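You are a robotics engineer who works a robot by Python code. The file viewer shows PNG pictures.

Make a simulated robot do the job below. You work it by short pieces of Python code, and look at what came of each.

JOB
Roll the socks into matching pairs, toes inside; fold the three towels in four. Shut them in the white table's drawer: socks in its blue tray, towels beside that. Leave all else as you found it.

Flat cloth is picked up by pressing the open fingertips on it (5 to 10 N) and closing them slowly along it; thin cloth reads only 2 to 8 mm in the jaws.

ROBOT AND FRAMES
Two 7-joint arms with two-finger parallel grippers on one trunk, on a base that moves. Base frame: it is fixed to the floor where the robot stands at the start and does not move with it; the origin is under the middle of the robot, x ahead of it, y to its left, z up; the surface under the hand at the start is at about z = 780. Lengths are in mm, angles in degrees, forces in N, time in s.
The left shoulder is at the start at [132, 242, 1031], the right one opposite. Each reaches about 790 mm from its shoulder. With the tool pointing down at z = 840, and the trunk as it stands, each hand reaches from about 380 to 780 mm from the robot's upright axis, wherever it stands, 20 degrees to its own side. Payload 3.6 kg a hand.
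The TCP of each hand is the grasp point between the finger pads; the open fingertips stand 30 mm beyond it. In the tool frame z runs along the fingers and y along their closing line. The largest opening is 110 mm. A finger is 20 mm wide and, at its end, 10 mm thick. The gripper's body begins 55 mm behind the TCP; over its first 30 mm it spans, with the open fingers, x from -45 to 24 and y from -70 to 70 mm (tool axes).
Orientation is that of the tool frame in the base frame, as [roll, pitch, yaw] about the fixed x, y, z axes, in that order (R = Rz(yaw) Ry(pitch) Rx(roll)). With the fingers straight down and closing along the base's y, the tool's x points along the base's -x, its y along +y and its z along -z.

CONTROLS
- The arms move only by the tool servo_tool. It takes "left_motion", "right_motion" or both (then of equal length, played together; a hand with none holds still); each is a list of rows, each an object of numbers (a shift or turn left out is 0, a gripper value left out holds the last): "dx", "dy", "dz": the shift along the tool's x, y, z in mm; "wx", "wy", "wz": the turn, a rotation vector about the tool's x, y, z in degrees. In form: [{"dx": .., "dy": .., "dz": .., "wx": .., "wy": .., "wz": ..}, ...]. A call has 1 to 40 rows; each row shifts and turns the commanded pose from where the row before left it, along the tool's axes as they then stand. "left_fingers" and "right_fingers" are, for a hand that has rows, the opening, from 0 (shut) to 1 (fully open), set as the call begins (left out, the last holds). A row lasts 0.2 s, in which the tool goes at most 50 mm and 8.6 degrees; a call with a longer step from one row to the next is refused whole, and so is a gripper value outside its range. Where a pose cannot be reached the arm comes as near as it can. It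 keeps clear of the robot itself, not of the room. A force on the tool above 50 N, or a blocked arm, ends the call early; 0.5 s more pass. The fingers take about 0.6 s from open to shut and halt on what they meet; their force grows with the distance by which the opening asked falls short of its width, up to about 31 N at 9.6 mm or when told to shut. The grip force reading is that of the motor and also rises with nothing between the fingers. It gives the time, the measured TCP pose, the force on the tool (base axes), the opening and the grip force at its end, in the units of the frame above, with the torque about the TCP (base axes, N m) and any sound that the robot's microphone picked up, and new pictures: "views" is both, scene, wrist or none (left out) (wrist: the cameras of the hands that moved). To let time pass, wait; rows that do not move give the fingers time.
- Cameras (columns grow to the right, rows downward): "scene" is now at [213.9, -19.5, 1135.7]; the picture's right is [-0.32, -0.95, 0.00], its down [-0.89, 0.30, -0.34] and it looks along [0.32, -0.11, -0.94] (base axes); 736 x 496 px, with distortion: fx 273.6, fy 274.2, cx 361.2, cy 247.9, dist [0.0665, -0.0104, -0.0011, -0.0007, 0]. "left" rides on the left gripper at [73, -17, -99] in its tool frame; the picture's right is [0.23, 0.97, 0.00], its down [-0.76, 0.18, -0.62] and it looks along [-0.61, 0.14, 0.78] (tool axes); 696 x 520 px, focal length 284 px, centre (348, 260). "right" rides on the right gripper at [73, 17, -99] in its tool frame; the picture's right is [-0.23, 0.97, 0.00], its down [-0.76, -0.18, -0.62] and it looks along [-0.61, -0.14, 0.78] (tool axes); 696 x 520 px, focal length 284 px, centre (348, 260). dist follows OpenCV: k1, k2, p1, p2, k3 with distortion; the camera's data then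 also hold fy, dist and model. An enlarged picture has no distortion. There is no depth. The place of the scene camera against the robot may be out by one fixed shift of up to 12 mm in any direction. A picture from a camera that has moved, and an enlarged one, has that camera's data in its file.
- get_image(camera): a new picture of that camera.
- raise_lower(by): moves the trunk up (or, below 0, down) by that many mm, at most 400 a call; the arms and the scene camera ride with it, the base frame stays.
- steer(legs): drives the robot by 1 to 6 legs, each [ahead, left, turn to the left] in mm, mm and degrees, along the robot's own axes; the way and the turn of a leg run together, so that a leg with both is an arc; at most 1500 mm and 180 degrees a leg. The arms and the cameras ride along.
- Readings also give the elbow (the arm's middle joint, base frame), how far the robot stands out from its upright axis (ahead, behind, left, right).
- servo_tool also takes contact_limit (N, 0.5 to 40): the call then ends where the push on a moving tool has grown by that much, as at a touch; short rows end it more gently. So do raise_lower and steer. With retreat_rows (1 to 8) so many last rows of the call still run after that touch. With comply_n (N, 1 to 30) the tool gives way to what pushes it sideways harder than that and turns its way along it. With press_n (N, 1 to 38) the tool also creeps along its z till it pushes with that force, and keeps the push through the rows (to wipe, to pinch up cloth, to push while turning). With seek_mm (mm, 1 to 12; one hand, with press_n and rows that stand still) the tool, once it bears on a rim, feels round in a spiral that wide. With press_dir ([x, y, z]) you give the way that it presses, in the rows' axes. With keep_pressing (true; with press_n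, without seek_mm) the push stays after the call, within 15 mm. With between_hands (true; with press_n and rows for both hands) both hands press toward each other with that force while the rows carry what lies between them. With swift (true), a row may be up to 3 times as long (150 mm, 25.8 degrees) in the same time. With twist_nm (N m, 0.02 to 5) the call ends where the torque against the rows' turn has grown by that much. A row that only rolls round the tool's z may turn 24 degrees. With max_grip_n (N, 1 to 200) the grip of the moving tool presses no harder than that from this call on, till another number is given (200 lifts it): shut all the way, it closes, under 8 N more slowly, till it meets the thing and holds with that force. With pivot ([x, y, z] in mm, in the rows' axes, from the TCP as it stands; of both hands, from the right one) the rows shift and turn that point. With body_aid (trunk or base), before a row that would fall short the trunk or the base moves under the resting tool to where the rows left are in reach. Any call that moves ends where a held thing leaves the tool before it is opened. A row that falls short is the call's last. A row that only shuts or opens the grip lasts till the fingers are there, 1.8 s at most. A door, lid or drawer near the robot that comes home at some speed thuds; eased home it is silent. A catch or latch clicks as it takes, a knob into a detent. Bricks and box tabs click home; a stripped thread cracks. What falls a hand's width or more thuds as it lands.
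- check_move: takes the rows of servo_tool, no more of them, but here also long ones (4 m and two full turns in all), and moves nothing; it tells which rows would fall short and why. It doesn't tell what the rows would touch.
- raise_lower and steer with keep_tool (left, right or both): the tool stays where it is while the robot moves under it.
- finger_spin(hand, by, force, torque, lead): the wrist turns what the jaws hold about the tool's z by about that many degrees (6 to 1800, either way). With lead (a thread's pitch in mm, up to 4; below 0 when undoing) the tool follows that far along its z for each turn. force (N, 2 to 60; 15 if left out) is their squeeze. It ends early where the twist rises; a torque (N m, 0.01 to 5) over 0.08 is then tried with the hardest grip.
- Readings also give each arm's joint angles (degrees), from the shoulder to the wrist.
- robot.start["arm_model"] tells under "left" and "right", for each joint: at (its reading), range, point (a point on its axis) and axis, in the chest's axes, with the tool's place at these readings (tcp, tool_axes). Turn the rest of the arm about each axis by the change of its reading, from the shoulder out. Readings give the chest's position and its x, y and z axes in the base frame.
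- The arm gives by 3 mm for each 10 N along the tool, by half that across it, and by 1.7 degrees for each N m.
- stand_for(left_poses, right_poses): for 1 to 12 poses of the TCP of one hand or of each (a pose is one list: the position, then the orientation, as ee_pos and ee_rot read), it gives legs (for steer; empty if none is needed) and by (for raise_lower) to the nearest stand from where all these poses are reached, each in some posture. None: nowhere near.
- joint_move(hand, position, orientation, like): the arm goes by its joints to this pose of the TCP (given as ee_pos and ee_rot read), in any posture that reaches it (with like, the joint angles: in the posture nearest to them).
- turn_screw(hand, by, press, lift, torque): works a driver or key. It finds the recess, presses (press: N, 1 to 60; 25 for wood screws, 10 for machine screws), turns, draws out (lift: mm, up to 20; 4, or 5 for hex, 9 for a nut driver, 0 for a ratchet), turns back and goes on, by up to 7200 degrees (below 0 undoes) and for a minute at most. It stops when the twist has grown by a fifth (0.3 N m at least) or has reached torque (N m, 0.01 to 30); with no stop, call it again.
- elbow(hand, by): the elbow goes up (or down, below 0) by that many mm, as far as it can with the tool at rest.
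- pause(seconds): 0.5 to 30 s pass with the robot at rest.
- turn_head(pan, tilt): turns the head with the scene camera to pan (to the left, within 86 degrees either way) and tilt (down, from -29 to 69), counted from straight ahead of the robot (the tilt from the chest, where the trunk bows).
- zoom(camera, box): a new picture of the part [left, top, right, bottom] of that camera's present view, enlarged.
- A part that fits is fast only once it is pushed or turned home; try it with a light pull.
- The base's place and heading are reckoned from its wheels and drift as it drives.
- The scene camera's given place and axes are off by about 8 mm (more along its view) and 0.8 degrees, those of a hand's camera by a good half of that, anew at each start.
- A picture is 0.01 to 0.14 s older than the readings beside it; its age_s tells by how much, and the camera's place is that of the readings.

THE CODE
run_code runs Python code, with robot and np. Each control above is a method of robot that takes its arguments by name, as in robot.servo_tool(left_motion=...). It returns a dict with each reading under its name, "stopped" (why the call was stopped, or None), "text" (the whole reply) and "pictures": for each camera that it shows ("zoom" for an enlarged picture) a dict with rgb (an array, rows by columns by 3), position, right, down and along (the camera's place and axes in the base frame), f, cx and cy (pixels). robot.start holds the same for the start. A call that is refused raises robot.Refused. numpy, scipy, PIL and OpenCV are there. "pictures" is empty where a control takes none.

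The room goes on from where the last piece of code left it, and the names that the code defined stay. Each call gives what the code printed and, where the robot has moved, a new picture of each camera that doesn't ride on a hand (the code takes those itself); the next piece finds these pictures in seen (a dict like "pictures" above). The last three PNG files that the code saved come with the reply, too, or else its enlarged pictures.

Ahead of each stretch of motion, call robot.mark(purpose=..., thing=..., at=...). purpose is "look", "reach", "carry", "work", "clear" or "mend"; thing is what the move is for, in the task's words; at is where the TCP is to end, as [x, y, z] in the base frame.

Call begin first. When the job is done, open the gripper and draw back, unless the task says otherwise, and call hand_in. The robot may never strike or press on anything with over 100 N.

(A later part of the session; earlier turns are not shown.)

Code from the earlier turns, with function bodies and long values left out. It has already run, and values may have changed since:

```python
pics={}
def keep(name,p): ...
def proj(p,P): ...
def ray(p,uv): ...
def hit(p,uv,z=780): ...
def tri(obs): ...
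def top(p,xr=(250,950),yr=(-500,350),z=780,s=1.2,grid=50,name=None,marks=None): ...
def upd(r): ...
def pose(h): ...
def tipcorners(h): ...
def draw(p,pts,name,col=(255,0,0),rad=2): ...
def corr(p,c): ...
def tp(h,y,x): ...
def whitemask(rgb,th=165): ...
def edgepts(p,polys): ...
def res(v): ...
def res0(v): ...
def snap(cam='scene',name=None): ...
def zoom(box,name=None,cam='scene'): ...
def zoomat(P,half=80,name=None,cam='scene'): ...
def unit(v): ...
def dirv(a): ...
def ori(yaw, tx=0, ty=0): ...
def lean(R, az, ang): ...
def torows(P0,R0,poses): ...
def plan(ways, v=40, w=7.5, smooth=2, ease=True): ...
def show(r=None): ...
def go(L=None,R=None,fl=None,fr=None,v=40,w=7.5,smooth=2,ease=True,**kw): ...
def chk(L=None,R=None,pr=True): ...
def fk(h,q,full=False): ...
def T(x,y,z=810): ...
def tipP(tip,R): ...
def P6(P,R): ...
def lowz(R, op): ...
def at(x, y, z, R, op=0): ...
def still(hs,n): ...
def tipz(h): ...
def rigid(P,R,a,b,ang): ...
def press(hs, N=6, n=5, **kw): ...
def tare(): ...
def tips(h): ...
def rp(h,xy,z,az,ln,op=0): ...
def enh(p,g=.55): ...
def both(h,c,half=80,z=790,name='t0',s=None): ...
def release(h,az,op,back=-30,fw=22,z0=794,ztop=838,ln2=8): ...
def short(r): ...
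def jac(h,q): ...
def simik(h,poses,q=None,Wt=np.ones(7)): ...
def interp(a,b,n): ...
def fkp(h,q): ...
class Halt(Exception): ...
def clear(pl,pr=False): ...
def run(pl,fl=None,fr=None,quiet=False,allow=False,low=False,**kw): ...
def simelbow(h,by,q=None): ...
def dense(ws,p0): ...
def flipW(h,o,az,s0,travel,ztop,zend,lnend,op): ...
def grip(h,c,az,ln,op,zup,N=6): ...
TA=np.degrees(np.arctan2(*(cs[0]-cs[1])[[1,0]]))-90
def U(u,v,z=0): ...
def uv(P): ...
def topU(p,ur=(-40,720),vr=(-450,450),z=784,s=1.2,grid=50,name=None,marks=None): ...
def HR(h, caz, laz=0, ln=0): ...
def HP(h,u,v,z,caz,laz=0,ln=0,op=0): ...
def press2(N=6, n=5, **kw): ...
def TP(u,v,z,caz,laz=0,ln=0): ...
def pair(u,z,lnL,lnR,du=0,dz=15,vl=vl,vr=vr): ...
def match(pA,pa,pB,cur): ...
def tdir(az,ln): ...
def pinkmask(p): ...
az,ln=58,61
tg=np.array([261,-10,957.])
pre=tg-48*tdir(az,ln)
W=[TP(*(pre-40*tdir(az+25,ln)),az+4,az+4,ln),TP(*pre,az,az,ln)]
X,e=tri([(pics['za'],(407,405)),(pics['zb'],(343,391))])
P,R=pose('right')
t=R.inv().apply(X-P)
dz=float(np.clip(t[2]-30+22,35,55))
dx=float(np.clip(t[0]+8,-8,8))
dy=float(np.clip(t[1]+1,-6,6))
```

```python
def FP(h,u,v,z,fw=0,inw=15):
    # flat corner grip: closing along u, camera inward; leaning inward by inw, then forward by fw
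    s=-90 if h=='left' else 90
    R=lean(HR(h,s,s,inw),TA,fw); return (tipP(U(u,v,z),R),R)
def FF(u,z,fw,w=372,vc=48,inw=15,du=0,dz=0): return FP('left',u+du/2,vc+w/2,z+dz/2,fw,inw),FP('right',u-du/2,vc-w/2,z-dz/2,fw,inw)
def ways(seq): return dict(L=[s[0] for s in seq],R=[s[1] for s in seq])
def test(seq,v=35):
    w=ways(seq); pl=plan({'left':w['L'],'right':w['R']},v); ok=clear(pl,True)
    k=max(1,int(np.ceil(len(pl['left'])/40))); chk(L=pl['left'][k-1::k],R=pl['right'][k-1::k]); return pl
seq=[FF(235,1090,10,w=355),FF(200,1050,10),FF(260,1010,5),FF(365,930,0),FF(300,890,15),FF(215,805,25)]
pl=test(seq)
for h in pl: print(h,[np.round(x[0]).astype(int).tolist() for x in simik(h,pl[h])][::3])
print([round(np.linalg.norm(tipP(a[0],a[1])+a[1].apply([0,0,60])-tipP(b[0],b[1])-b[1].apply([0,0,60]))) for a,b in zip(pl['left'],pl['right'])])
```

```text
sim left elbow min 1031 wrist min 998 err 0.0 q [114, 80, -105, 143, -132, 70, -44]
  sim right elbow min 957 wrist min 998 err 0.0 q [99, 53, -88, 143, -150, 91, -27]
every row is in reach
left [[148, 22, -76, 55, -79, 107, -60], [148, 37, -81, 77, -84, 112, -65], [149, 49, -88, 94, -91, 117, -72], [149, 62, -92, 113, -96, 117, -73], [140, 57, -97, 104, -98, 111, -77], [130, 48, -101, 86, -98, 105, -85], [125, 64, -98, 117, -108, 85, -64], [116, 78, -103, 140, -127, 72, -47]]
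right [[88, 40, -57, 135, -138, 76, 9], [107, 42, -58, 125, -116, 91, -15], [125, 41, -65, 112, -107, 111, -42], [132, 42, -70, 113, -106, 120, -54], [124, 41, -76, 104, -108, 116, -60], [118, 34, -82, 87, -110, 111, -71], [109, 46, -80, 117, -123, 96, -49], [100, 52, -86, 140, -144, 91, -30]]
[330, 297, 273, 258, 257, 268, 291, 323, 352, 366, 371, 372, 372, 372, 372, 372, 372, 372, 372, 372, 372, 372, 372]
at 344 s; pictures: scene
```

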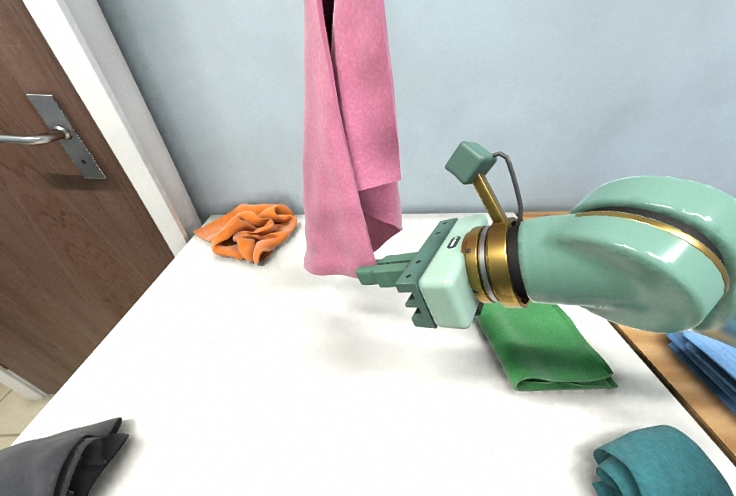

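```python
mid=(FP('left',280,140,1265,4,36),FP('right',250,-95,1085,10,42))
seq=[mid,FF(235,1090,10,w=358)]
robot.mark(purpose='work',thing='pink towel',at=[float(x) for x in seq[-1][0][0]])
go(**ways(seq),v=32)
upd(robot.pause(seconds=0.6))
b=snap('left','pk_l'); c=snap('right','pk_r')
```

```text
L [ 592.   114.8 1119.1] err [-0.3  0.6  0.6] 0.3 F [-1.2, -1.7, -2.9] open 2.6 g 31.1 q [152, 57, -93, 104, -97, 120, -78] elb 1162.0
  R [ 531.  -254.4 1118.6] err [-0.9  0.   0.1] 0.5 F [0.9, 2.9, 0.3] open 2.9 g 30.2 q [136, 39, -71, 104, -107, 124, -59] elb 1156.1
at 349 s; pictures: scene, pk_l.png, pk_r.png
```

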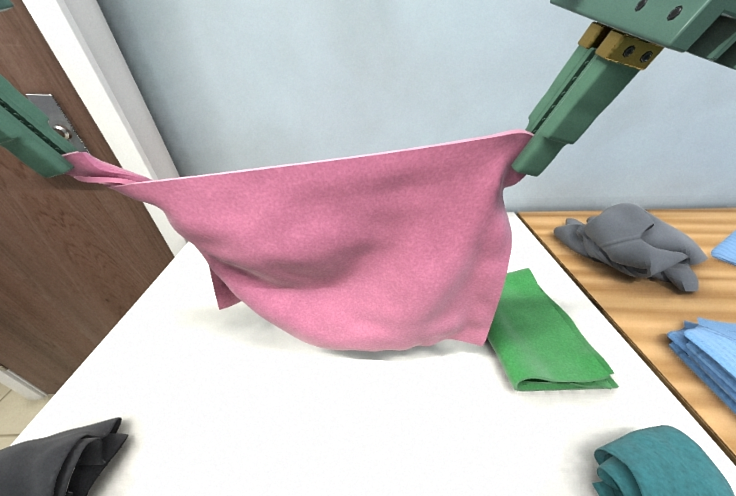

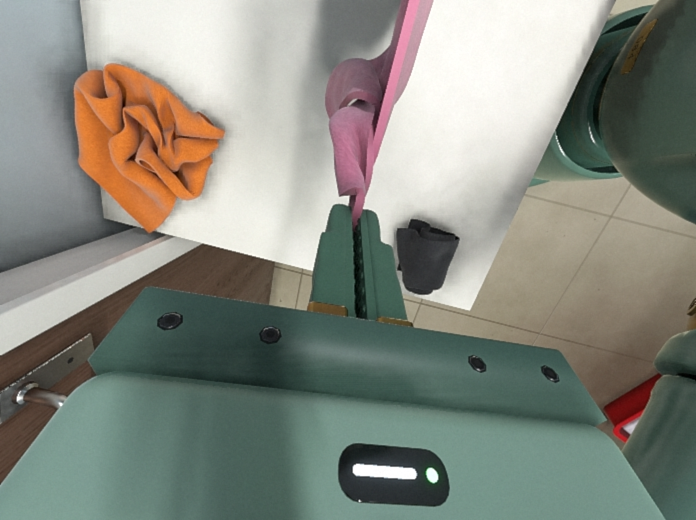

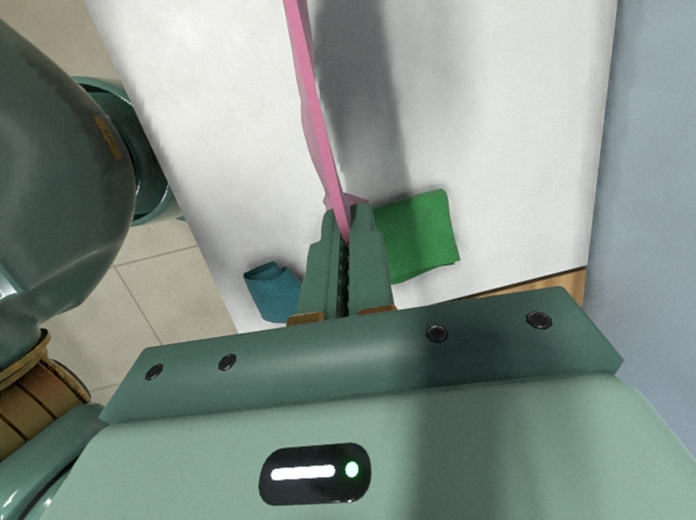

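```python
a=zoom([30,120,250,268],'za','scene'); b=zoom([250,0,470,230],'zb','left'); c=zoom([150,180,330,320],'zc','scene')
```

```text
at 350 s; pictures: za.png, zb.png, zc.png
```

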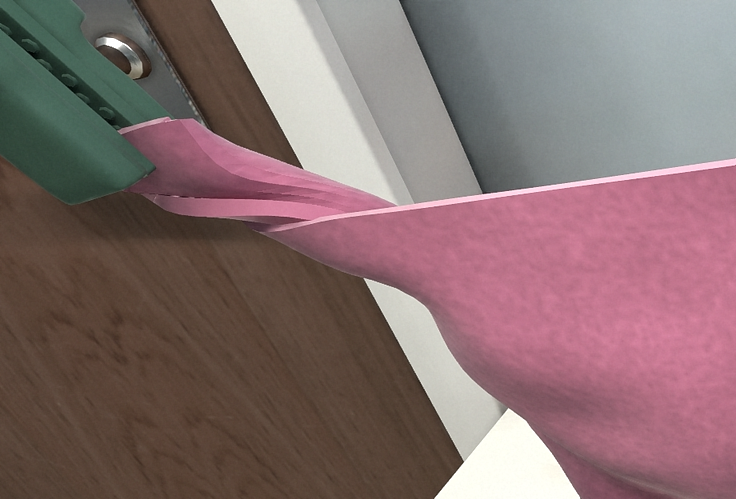

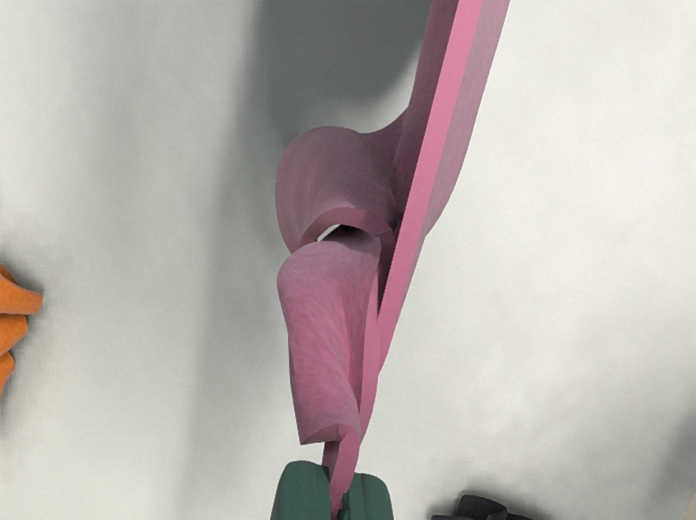

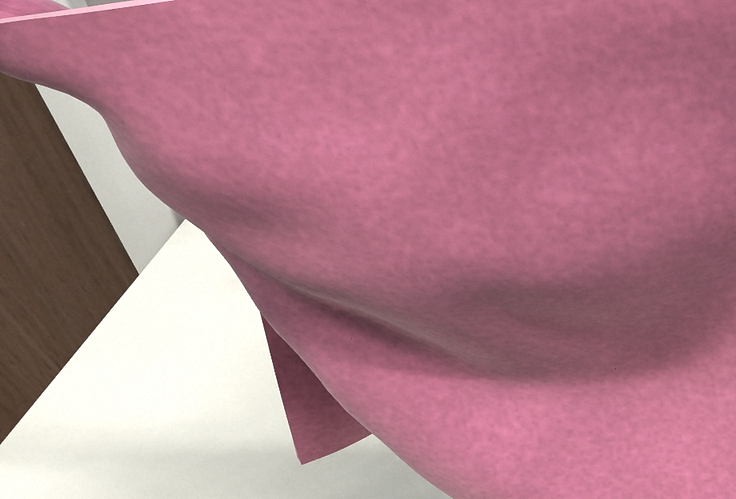

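```python
seq=[(FP('left',250,200,1010,6,35),FP('right',255,-90,1200,25,8)),(FP('left',270,30,952,4,58),FP('right',275,-70,1285,35,0))]
pl=test(seq,32)
print([round(np.linalg.norm(a[0]+a[1].apply([0,0,30])-b[0]-b[1].apply([0,0,30]))) for a,b in zip(pl['left'],pl['right'])])
```

```text
sim left elbow min 1037 wrist min 1068 err 0.0 q [110, 51, -84, 114, -69, 52, -55]
  sim right elbow min 1167 wrist min 1312 err 0.0 q [167, 11, -89, 64, -120, 133, -83]
every row is in reach
[351, 340, 337, 339, 338, 331, 327, 327, 332, 341, 348]
at 350 s; pictures: scene
```

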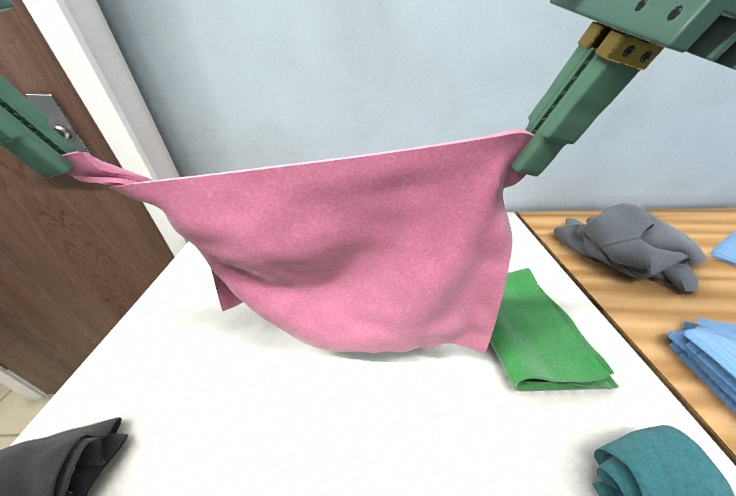

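```python
robot.mark(purpose='mend',thing='pink towel',at=[float(x) for x in seq[-1][0][0]])
go(**ways(seq),v=32)
go(L=[FP('left',268,42,958,4,58),FP('left',266,75,972,4,60)],fl=36,v=[6,18])
upd(robot.pause(seconds=2.0))
b=snap('left','pk_l'); c=snap('right','pk_r')
```

```text
L [602.5 -67.7 968.1] err [0.8 1.4 0.2] 0.4 F [-0.5, -0.9, 1.6] open 2.6 g 31.6 q [110, 52, -85, 114, -69, 51, -56] elb 1039.9
  R [ 571.4 -190.9 1308.8] err [ 0.9  0.2 -0.8] 0.5 F [0.6, 1.0, -3.0] open 2.9 g 30.7 q [167, 11, -90, 64, -119, 132, -83] elb 1295.9
  L [605.5 -24.7 985.5] err [ 0.3 -1.2 -1.5] 0.6 F [0.0, -0.8, -2.3] open 35.5 g 0.0 q [110, 58, -82, 114, -64, 58, -63] elb 1038.9
at 357 s; pictures: scene, pk_l.png, pk_r.png
```

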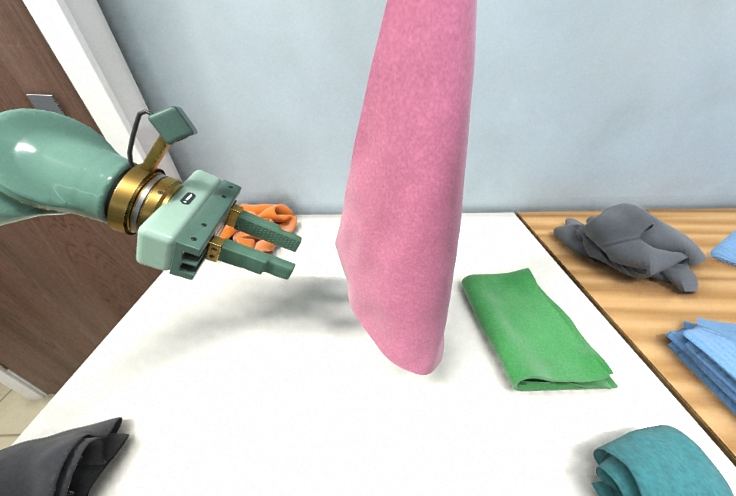

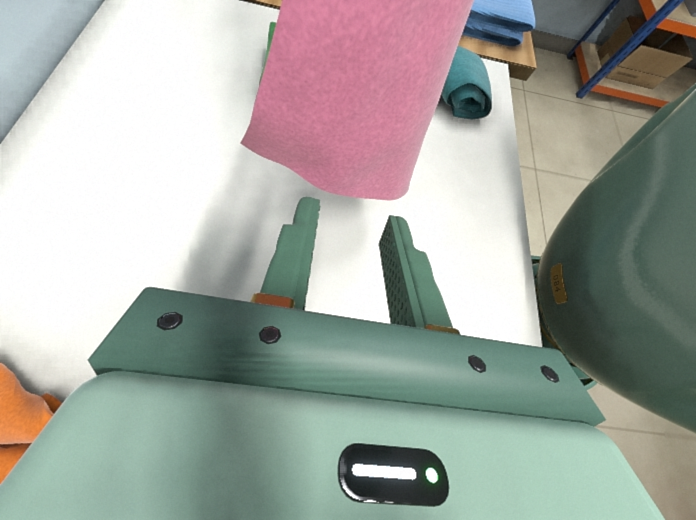

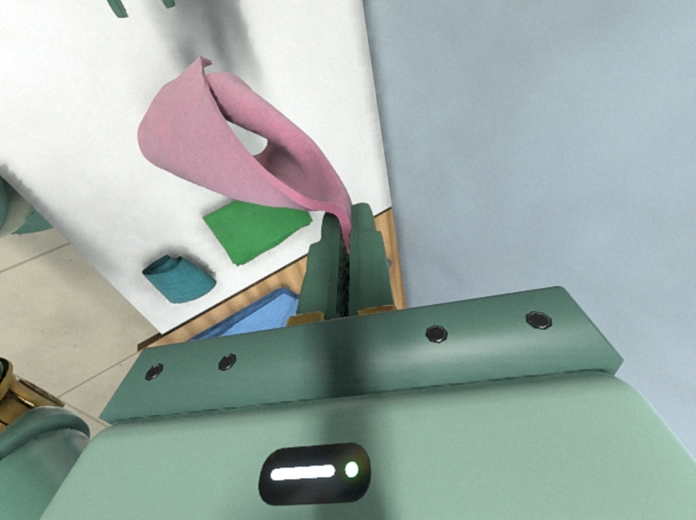

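```python
X,e=tri([(snap('scene'),(336,243)),(pics['pk_l'],(242,143)),(pics['pk_r'],(203,58))]); print(uv(X),e)
for caz in (165,180):
    W=[TP(300,-70,1285,caz,0,35)]
    pl=plan({'right':W},30,w=8); clear(pl,True); chk(R=pl['right'])
```

```text
[321.56510817  29.119138   954.95345363] [array([ 1. , -2.9]), array([24.9, 10.6]), array([ 8.8, -4.4])]
  sim right elbow min 1297 wrist min 1465 err 0.0 q [169, 9, -97, 59, -111, 125, -158]
every row is in reach
  sim right elbow min 1297 wrist min 1461 err 2.6 q [169, 10, -98, 61, -108, 122, -170]
every row is in reach
at 361 s; pictures: scene
```

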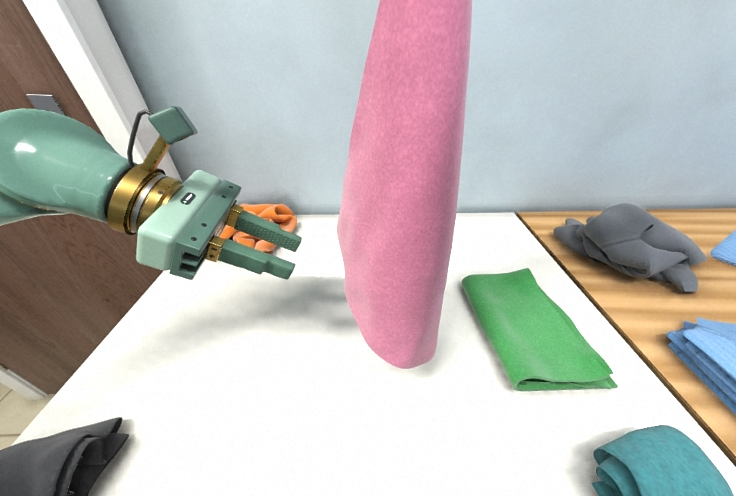

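```python
W=[TP(325,-70,1280,172,0,38)]
chk(R=W)
robot.mark(purpose='mend',thing='pink towel',at=[float(x) for x in W[0][0]])
go(R=W,v=20,w=7)
upd(robot.pause(seconds=4.0))
b=snap('left','pk_l'); c=snap('right','pk_r'); a=snap('scene','pk_s')
```

```text
every row is in reach
  R [ 618.8 -199.  1304. ] err [ 0.2 -0.1  0.4] 0.2 F [0.0, -0.3, 0.3] open 2.9 g 30.9 q [166, 9, -95, 59, -114, 121, -163] elb 1290.9
at 370 s; pictures: scene, pk_l.png, pk_r.png, pk_s.png
```

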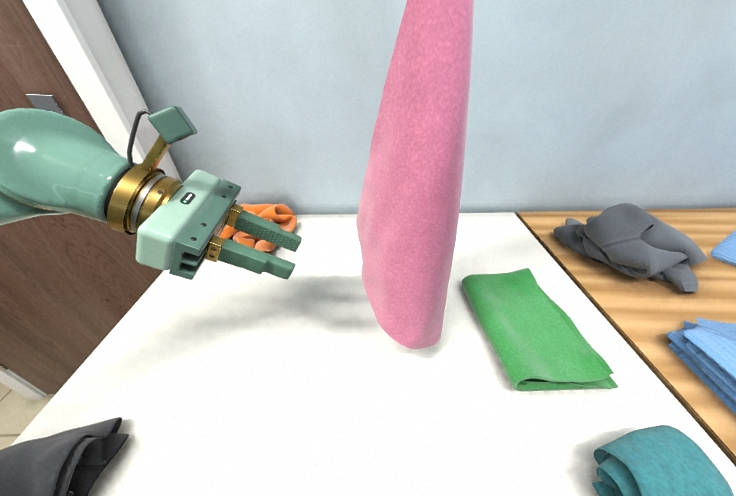

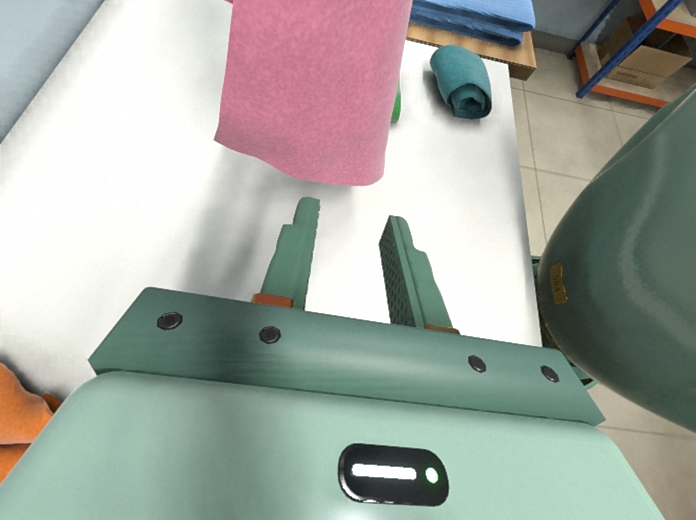

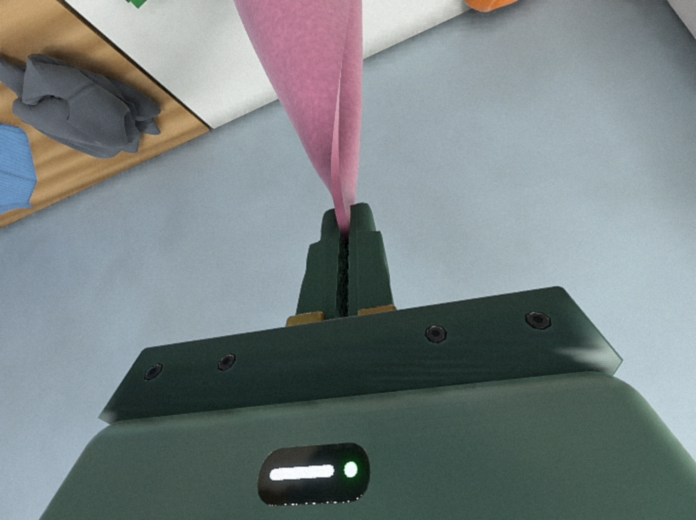

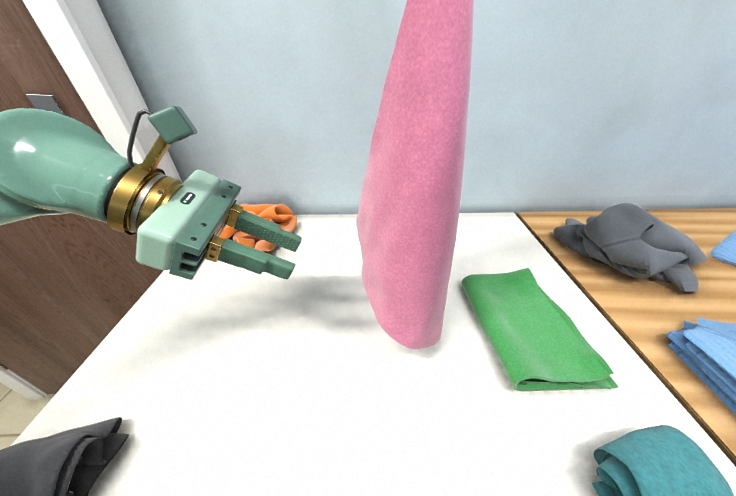

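```python
b=zoom([180,0,480,224],'zb','left'); c=zoom([200,0,500,240],'zc','right'); a=zoom([300,170,500,360],'za','scene')
```

```text
at 370 s; pictures: zb.png, zc.png, za.png
```

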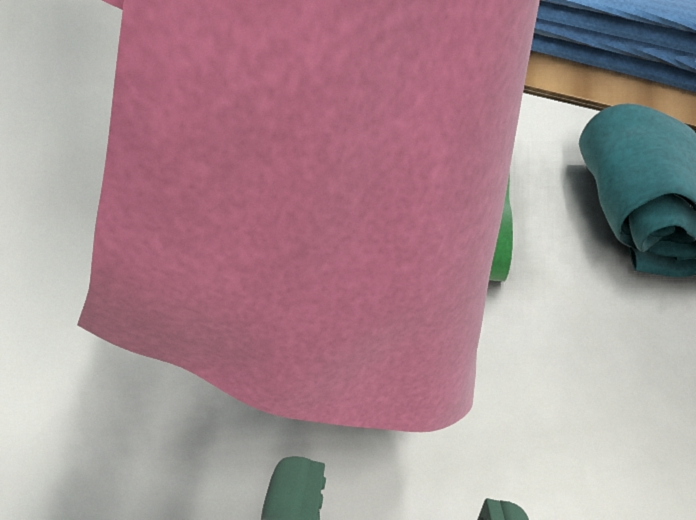

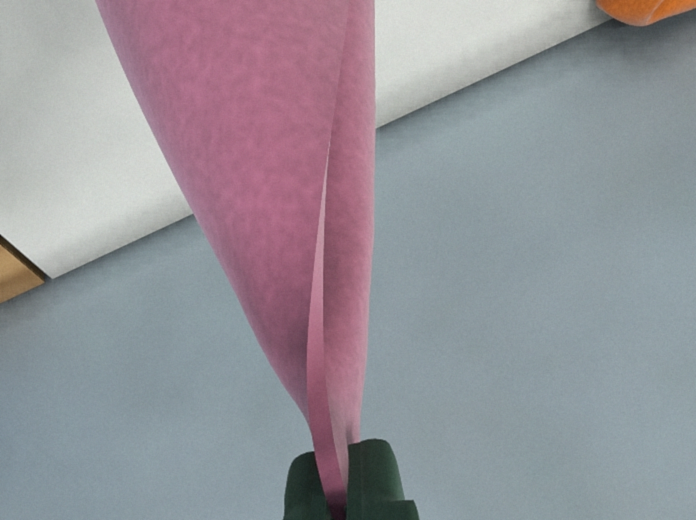

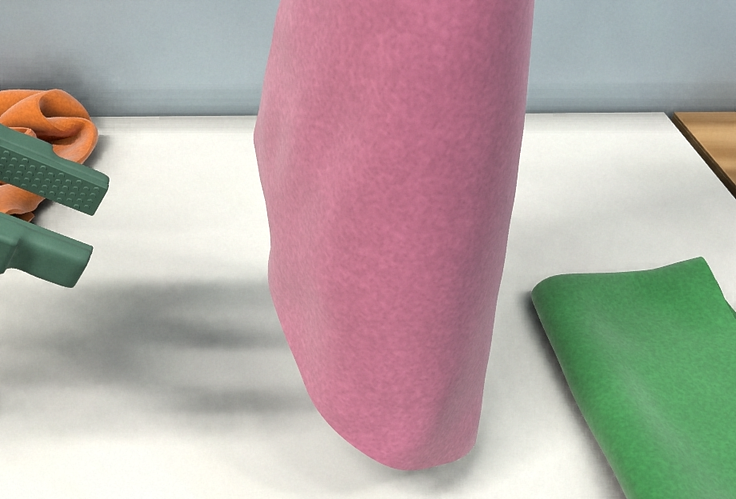

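```python
upd(robot.pause(seconds=5.0))
b=snap('left','pk_l'); a=snap('scene','pk_s')
X,e=tri([(pics['za'],(253,133)),(pics['zb'],(78,324))]); print(uv(X),e)
for pb in [(130,352),(185,369),(250,406)]: print(match(pics['zb'],pb,pics['za'],[(253,133),(262,180),(271,235),(268,280),(290,350),(320,415),(400,470)]))
for pb in [(92,280),(100,200),(112,100),(122,15)]: print(match(pics['zb'],pb,pics['za'],[(253,133),(262,90),(272,45),(280,0),(295,-80)]))
```

```text
[366.6765126    9.52938967 947.62225662] [array([-9. , 14.2]), array([-18. , -34.8])]
(np.float64(1.0), array([358.8,  -3. , 910.2]), np.float64(1.49))
(np.float64(0.0), array([341.7,  -5.5, 903.6]), np.float64(1.98))
(np.float64(0.3), array([319. ,  -3.9, 891. ]), np.float64(2.93))
(np.float64(43.0), array([358.9,   6.5, 956.8]), np.float64(0.0))
(np.float64(0.9), array([350.6,   2.4, 973.3]), np.float64(0.21))
(np.float64(1.0), array([342.8,  -1.6, 996.5]), np.float64(0.94))
(np.float64(1.1), array([ 337.6,   -4.4, 1012.5]), np.float64(1.48))
at 375 s; pictures: scene, pk_l.png, pk_s.png
```

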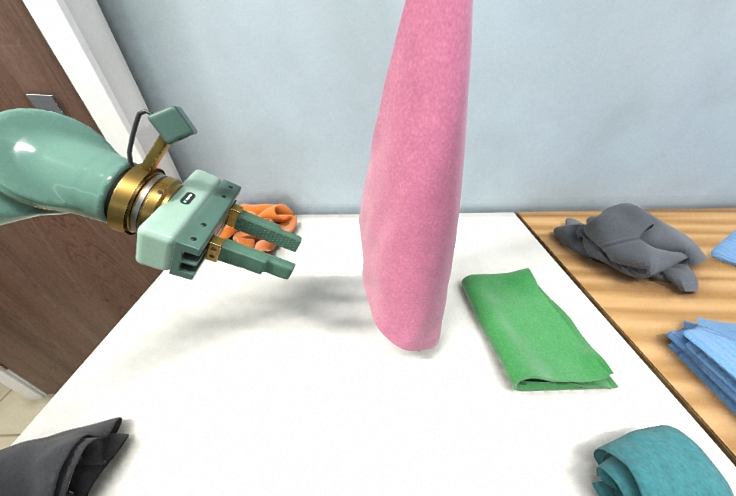

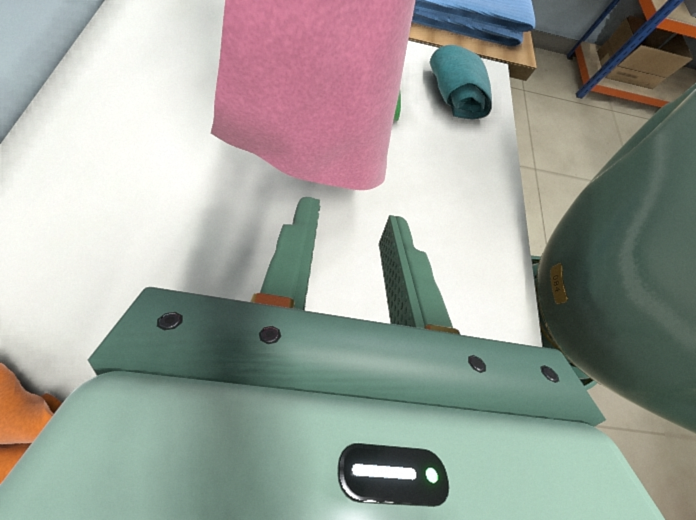

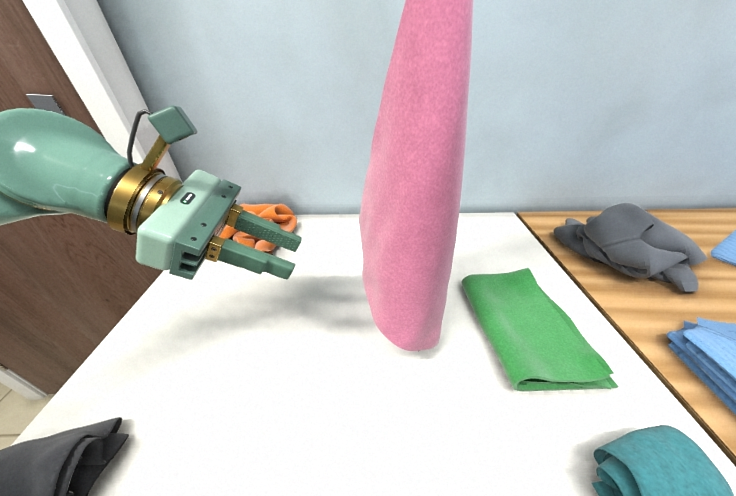

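```python
az,ln=-160,45
Kn=np.array([285,45,942.])
pre=Kn-50*tdir(az,ln)+np.array([0,10,0])
WL=[TP(320,150,1000,-125,-125,52),TP(*pre,az,az,ln)]
WR=[TP(285,-48,1280,172,0,38),TP(245,-25,1280,172,0,38)]
pl=plan({'left':WL,'right':WR},[16,16],w=6); print(len(pl['left'])); clear(pl,True); chk(L=pl['left'],R=pl['right'])
```

```text
14
  sim left elbow min 1039 wrist min 1087 err 22.5 q [115, 13, -81, 50, -119, 160, -172]
  sim right elbow min 1291 wrist min 1453 err 0.0 q [170, 7, -89, 68, -115, 128, -154]
left hand would fall short: row 12, 13, 14 (row 12: joint 7 at its end (1 is at the shoulder); short by 12.0 mm and 4.0 degrees; no clear posture reaches the last pose from here; it does with the base 100.0 mm ahead and 0.0 to the left; it does with the tool turned by [-5.0, -12.0, 8.0] degrees about the base axes; with body_aid the robot looks for a place from which the rows are in reach)
at 375 s; pictures: scene
```

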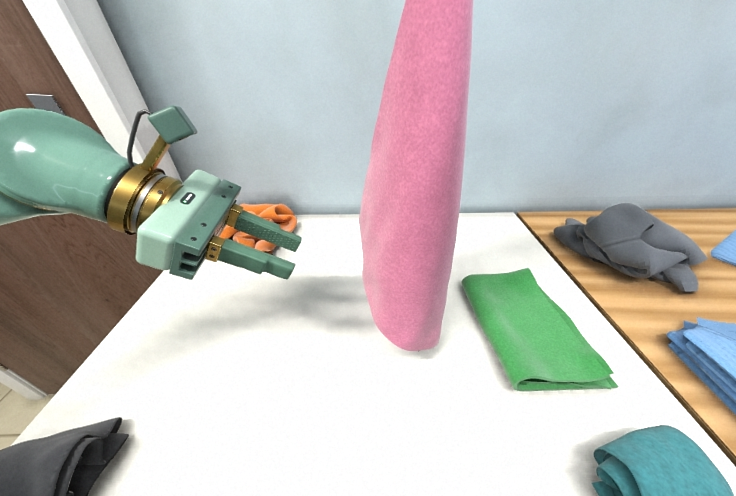

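```python
for Kn in [np.array([285,0,942.]),np.array([250,0,942.]),np.array([250,-60,942.])]:
  for az,ln in [(-135,45),(-145,45),(-155,45),(-145,55),(-145,35)]:
    pre=Kn-35*tdir(az,ln); tg=Kn+20*tdir(az,ln)
    WL=[TP(310,130,1000,-115,-115,52),TP(*pre,az,az,ln),TP(*tg,az,az,ln)]
    pl=plan({'left':WL},20,w=7); o_=simik('left',pl['left']); r=chk(L=pl['left'],pr=False)
    print(Kn,az,ln,np.round(o_[-3][0]).astype(int).tolist(),round(max(x[2] for x in o_),1),'every row' in r['text'])
```

```text
[285.   0. 942.] -135 45 [117, 20, -91, 68, -74, 111, -121] 0.0 True
[285.   0. 942.] -145 45 [119, 13, -95, 58, -78, 123, -138] 0.0 True
[285.   0. 942.] -155 45 [121, 5, -102, 47, -84, 138, -160] 0.0 True
[285.   0. 942.] -145 55 [115, 12, -95, 51, -75, 130, -146] 0.0 True
[285.   0. 942.] -145 35 [123, 14, -96, 65, -81, 118, -131] 0.0 True
[250.   0. 942.] -135 45 [117, 25, -89, 80, -72, 104, -111] 0.0 True
[250.   0. 942.] -145 45 [118, 19, -92, 72, -75, 115, -127] 0.0 True
[250.   0. 942.] -155 45 [120, 13, -96, 64, -79, 127, -144] 0.0 True
[250.   0. 942.] -145 55 [114, 18, -91, 67, -71, 120, -132] 0.0 True
[250.   0. 942.] -145 35 [122, 19, -93, 77, -79, 112, -121] 0.0 True
[250. -60. 942.] -135 45 [116, 15, -89, 74, -71, 101, -107] 0.0 True
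[250. -60. 942.] -145 45 [118, 9, -92, 64, -74, 113, -124] 0.0 True
[250. -60. 942.] -155 45 [120, 2, -96, 54, -78, 126, -143] 0.0 True
[250. -60. 942.] -145 55 [113, 9, -90, 60, -70, 117, -129] 0.0 True
[250. -60. 942.] -145 35 [122, 9, -93, 69, -78, 110, -119] 0.0 True
at 375 s; pictures: scene
```

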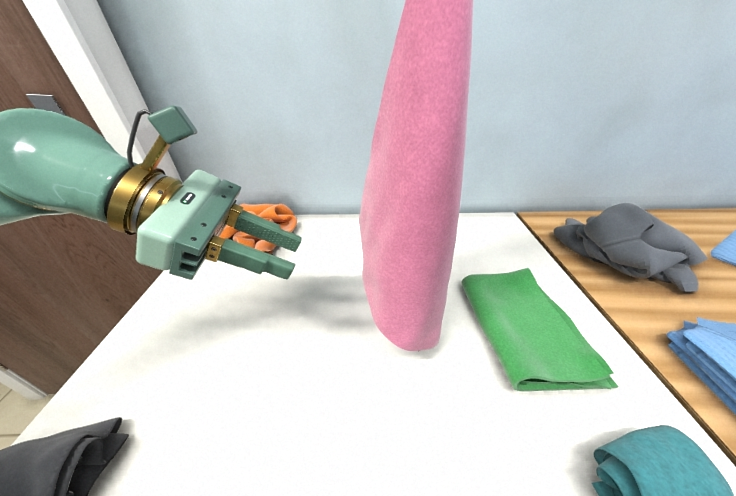

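```python
az,ln=-152,45
Kn=np.array([262,0,944.]); pre=Kn-45*tdir(az,ln)+np.array([0,14,0])
WL=[TP(300,95,990,-120,-120,52),TP(*pre,az,az,ln)]
WR=[TP(273,-70,1280,172,0,38),TP(222,-70,1280,172,0,38)]
pl=plan({'left':WL,'right':WR},[12,12],w=6); print(len(pl['left'])); clear(pl,True); r=chk(L=pl['left'],R=pl['right'])
if 'every row' in r['text']:
    robot.mark(purpose='mend',thing='pink towel',at=[float(x) for x in WL[-1][0]])
    run(pl,fl=44)
    upd(robot.pause(seconds=3.0))
    a=zoom([260,170,500,332],'za','scene'); b=zoom([210,30,510,254],'zb','left')
```

```text
13
  sim left elbow min 1039 wrist min 1087 err 0.0 q [124, 11, -101, 52, -82, 138, -156]
  sim right elbow min 1292 wrist min 1453 err 0.0 q [170, 16, -85, 78, -119, 134, -155]
every row is in reach
  L [638.3 -92.6 997.2] err [-0.1 -0.8  0.2] 0.2 F [0.2, -0.1, -0.7] open 43.5 g 0.1 q [124, 11, -100, 52, -83, 138, -156] elb 1105.9
  R [ 516.6 -181.8 1303.6] err [-0.3  0.5 -0. ] 0.2 F [0.2, -0.4, 0.3] open 2.9 g 30.6 q [170, 16, -85, 78, -119, 134, -156] elb 1300.9
at 382 s; pictures: scene, za.png, zb.png
```

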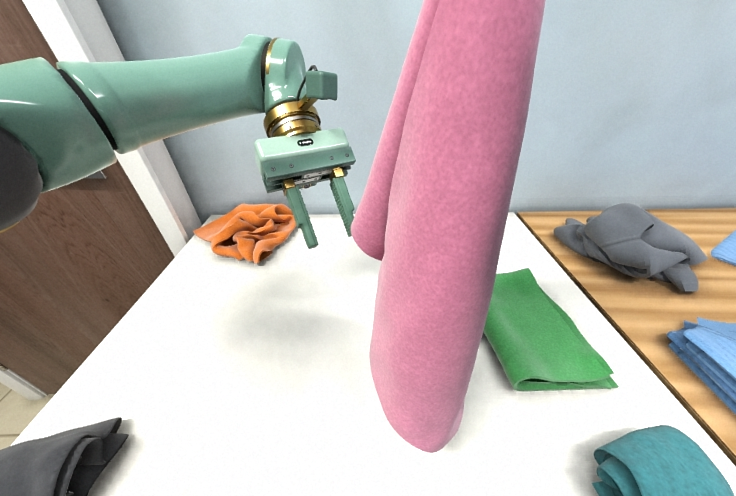

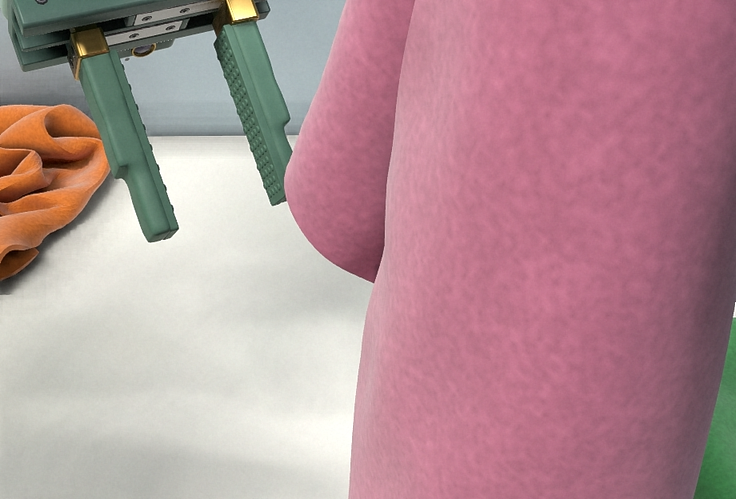

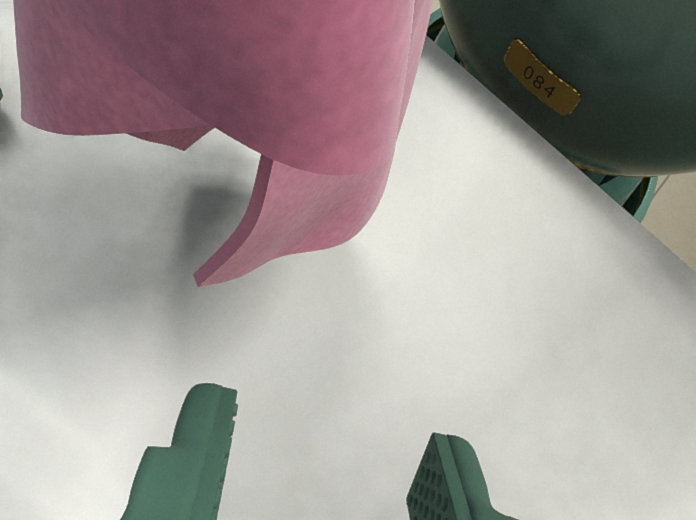

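```python
b=snap('left','pk_l'); c=snap('right','pk_r'); a=snap('scene','pk_s')
zb=pics['zb']
for t in (200,230,260,290,320,350): print(np.round(uv(np.array(zb['position'])+ray(zb,(197,281))[0]*t)), np.round(proj(a,np.array(zb['position'])+ray(zb,(197,281))[0]*t)))
print(uv(zb['position']))
```

```text
[266. -29. 942.] [381. 275.]
[255. -37. 915.] [387. 296.]
[245. -46. 888.] [394. 316.]
[235. -54. 861.] [400. 335.]
[225. -63. 834.] [405. 354.]
[215. -72. 807.] [411. 372.]
[ 333.30161533   29.11767346 1120.94411368]
at 382 s; pictures: pk_l.png, pk_r.png, pk_s.png
```

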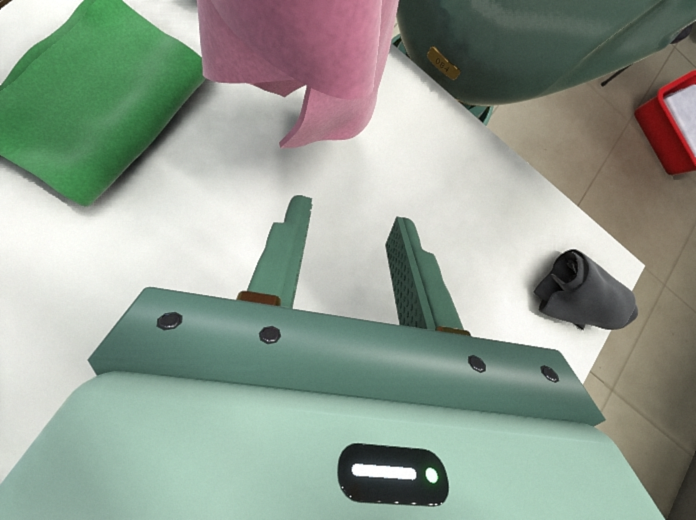

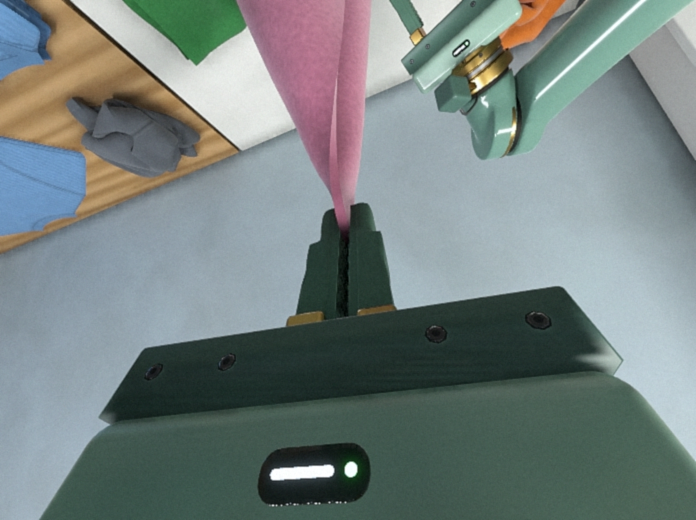

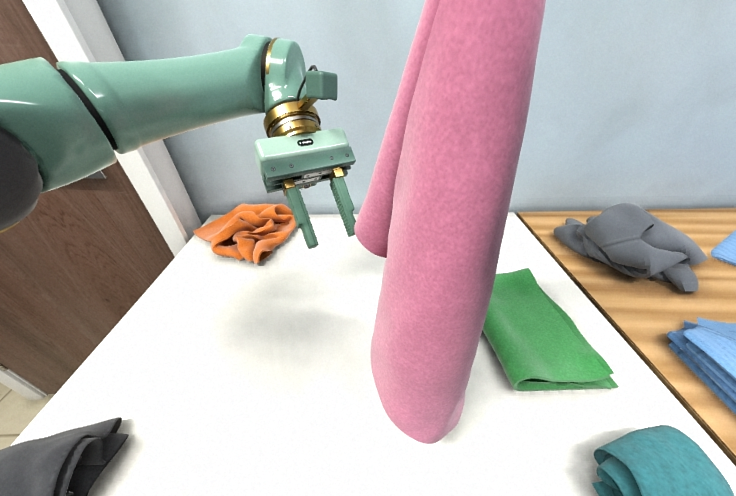

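```python
WL=[TP(290,90,985,-125,-125,50),TP(245,120,985,-90,-90,58)]
for cz,lz,ln_,u_ in [(172,85,38,262),(160,75,40,270),(150,65,40,280)]:
    WR=[TP((222+u_)/2,-70,1275,(172+cz)/2,lz/2,38),TP(u_,-70,1270,cz,lz,ln_)]
    pl=plan({'left':WL,'right':WR},[20,20],w=7); print(len(pl['left'])); clear(pl,True); r=chk(L=pl['left'],R=pl['right'])
```

```text
11
  sim left elbow min 1039 wrist min 1102 err 0.0 q [110, 65, -78, 115, -63, 68, -66]
  sim right elbow min 1223 wrist min 1443 err 0.0 q [146, 21, -66, 58, -100, 130, -155]
every row is in reach
11
  sim left elbow min 1039 wrist min 1102 err 0.0 q [110, 65, -78, 115, -63, 68, -66]
  sim right elbow min 1213 wrist min 1438 err 0.0 q [144, 23, -62, 65, -103, 125, -138]
every row is in reach
11
  sim left elbow min 1039 wrist min 1102 err 0.0 q [110, 65, -78, 115, -63, 68, -66]
  sim right elbow min 1214 wrist min 1438 err 0.0 q [144, 23, -61, 68, -108, 122, -127]
every row is in reach
at 382 s; pictures: scene
```

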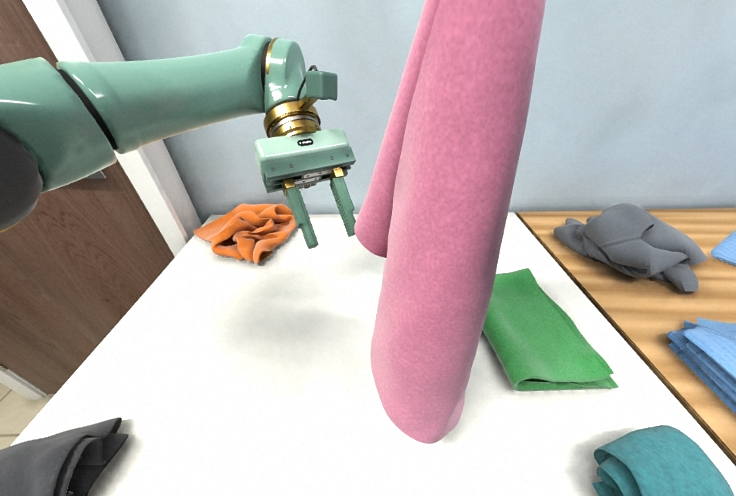

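```python
WR=[TP(242,-70,1275,176,45,38),TP(262,-70,1270,180,90,38)]
pl=plan({'left':WL,'right':WR},[18,18],w=6); r=chk(L=pl['left'],R=pl['right'])
if 'every row' in r['text']:
    robot.mark(purpose='mend',thing='pink towel',at=[float(x) for x in WR[-1][0]])
    run(pl,fl=40)
    upd(robot.pause(seconds=3.0))
    b=snap('left','pk_l'); c=snap('right','pk_r'); a=snap('scene','pk_s')
```

```text
every row is in reach
  L [ 592.1   24.2 1000.9] err [-0.6  0.6  0. ] 0.1 F [0.0, -0.5, -2.3] open 39.7 g 0.0 q [111, 66, -80, 115, -62, 68, -66] elb 1042.0
  R [ 571.3 -210.2 1293.7] err [-0.3 -0.2  0.1] 0.3 F [0.4, -0.1, -0.3] open 2.9 g 30.8 q [147, 20, -69, 55, -97, 132, -165] elb 1226.9
at 389 s; pictures: scene, pk_l.png, pk_r.png, pk_s.png
```

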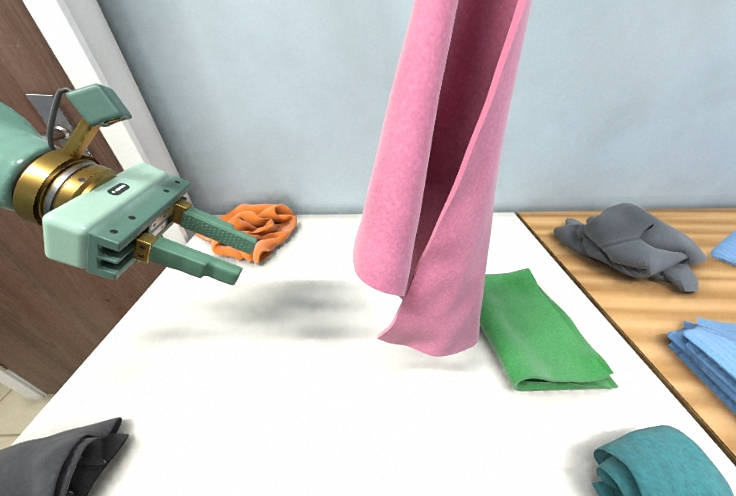

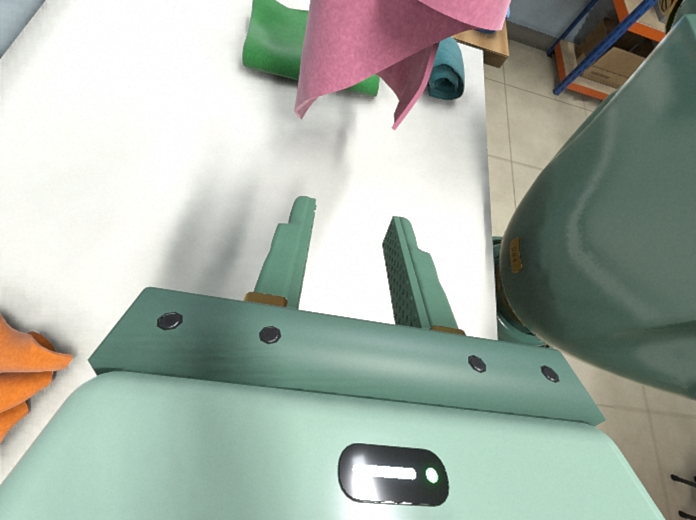

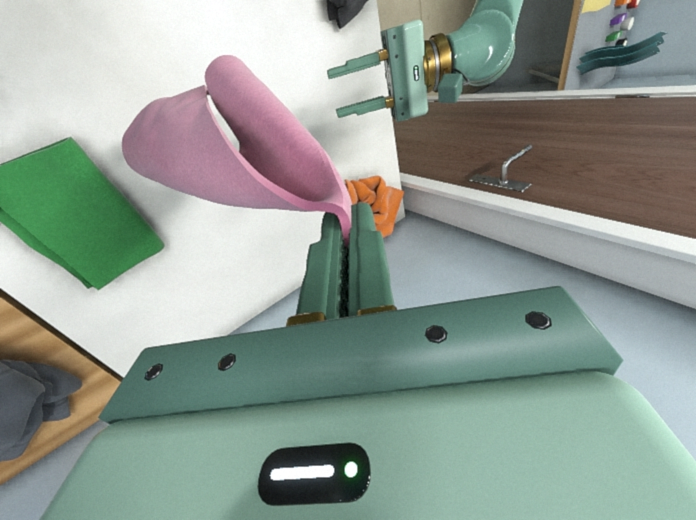

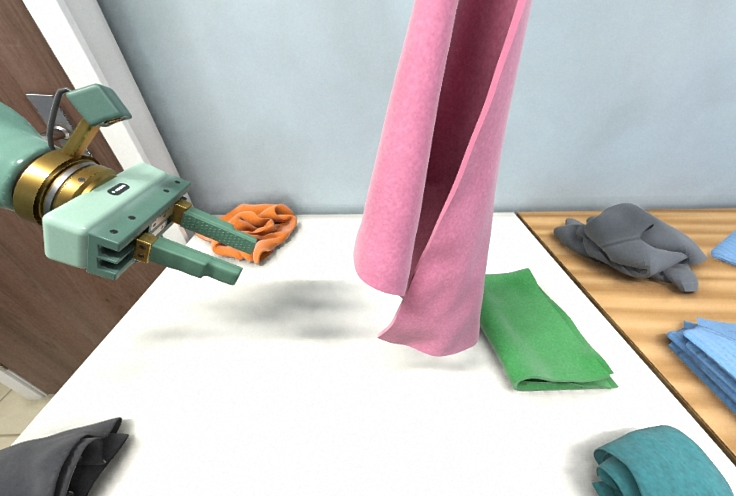

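```python
a=zoom([330,240,510,362],'za','scene'); b=zoom([290,0,520,172],'zb','left')
```

```text
at 389 s; pictures: za.png, zb.png
```

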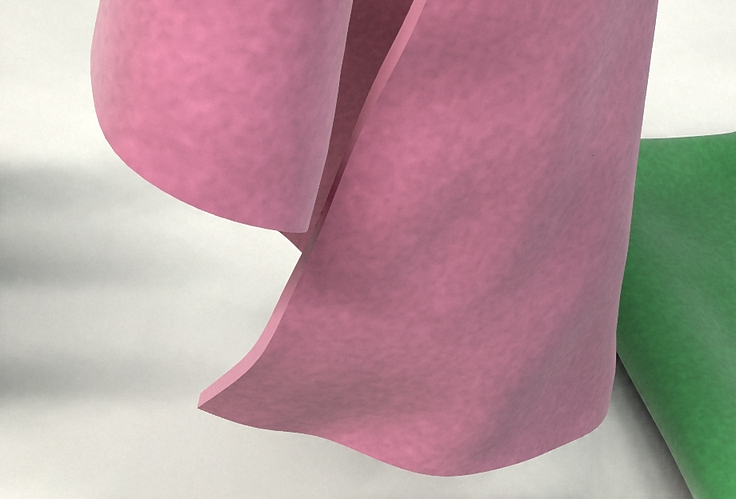

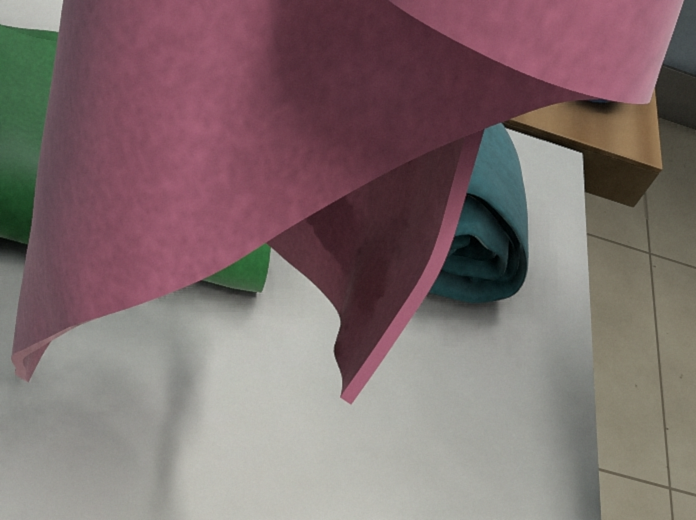

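```python
X,e=tri([(pics['za'],(199,405)),(pics['zb'],(346,401))]); print('Ka',uv(X),e)
for pa in [(235,370),(262,335),(300,260),(350,150)]: print('long',match(pics['za'],pa,pics['zb'],[(346,401),(390,335),(430,278),(452,210),(478,130),(505,40)]))
for pa in [(250,427),(315,436),(380,460),(440,476)]: print('short',match(pics['za'],pa,pics['zb'],[(342,398),(340,375),(334,350),(340,325),(325,295),(270,243)]))
for pa in [(120,165),(200,210),(305,232)]: print('lobe',match(pics['za'],pa,pics['zb'],[(390,0),(470,45),(560,85),(650,102)]))
print(uv(tips('right')))
```

```text
Ka [193.75289026 -21.94677811 914.24063955] [array([-3.3,  4.3]), array([-1.8, -4.4])]
long (np.float64(0.4), array([186. , -30.5, 942.4]), np.float64(1.45))
long (np.float64(0.7), array([184.5, -36. , 958.1]), np.float64(2.43))
long (np.float64(0.5), array([187.4, -43.4, 981.5]), np.float64(3.85))
long (np.float64(58.5), array([ 193.2,  -50.6, 1004.1]), np.float64(5.0))
short (np.float64(0.4), array([193.1, -36.7, 907.1]), np.float64(0.87))
short (np.float64(0.3), array([194.1, -54.7, 901.2]), np.float64(2.01))
short (np.float64(0.1), array([190.7, -72.6, 894.8]), np.float64(2.88))
short (np.float64(0.5), array([191. , -90.4, 886.3]), np.float64(3.49))
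lobe (np.float64(0.3), array([ 179.1,   -3.8, 1019.7]), np.float64(2.6))
lobe (np.float64(0.1), array([ 174.7,  -19.7, 1011.5]), np.float64(2.47))
lobe (np.float64(0.8), array([179.4, -42. , 999.5]), np.float64(1.84))
[ 261.82784123  -70.39015352 1270.15967739]
at 389 s; pictures: none, as the robot has not moved
```

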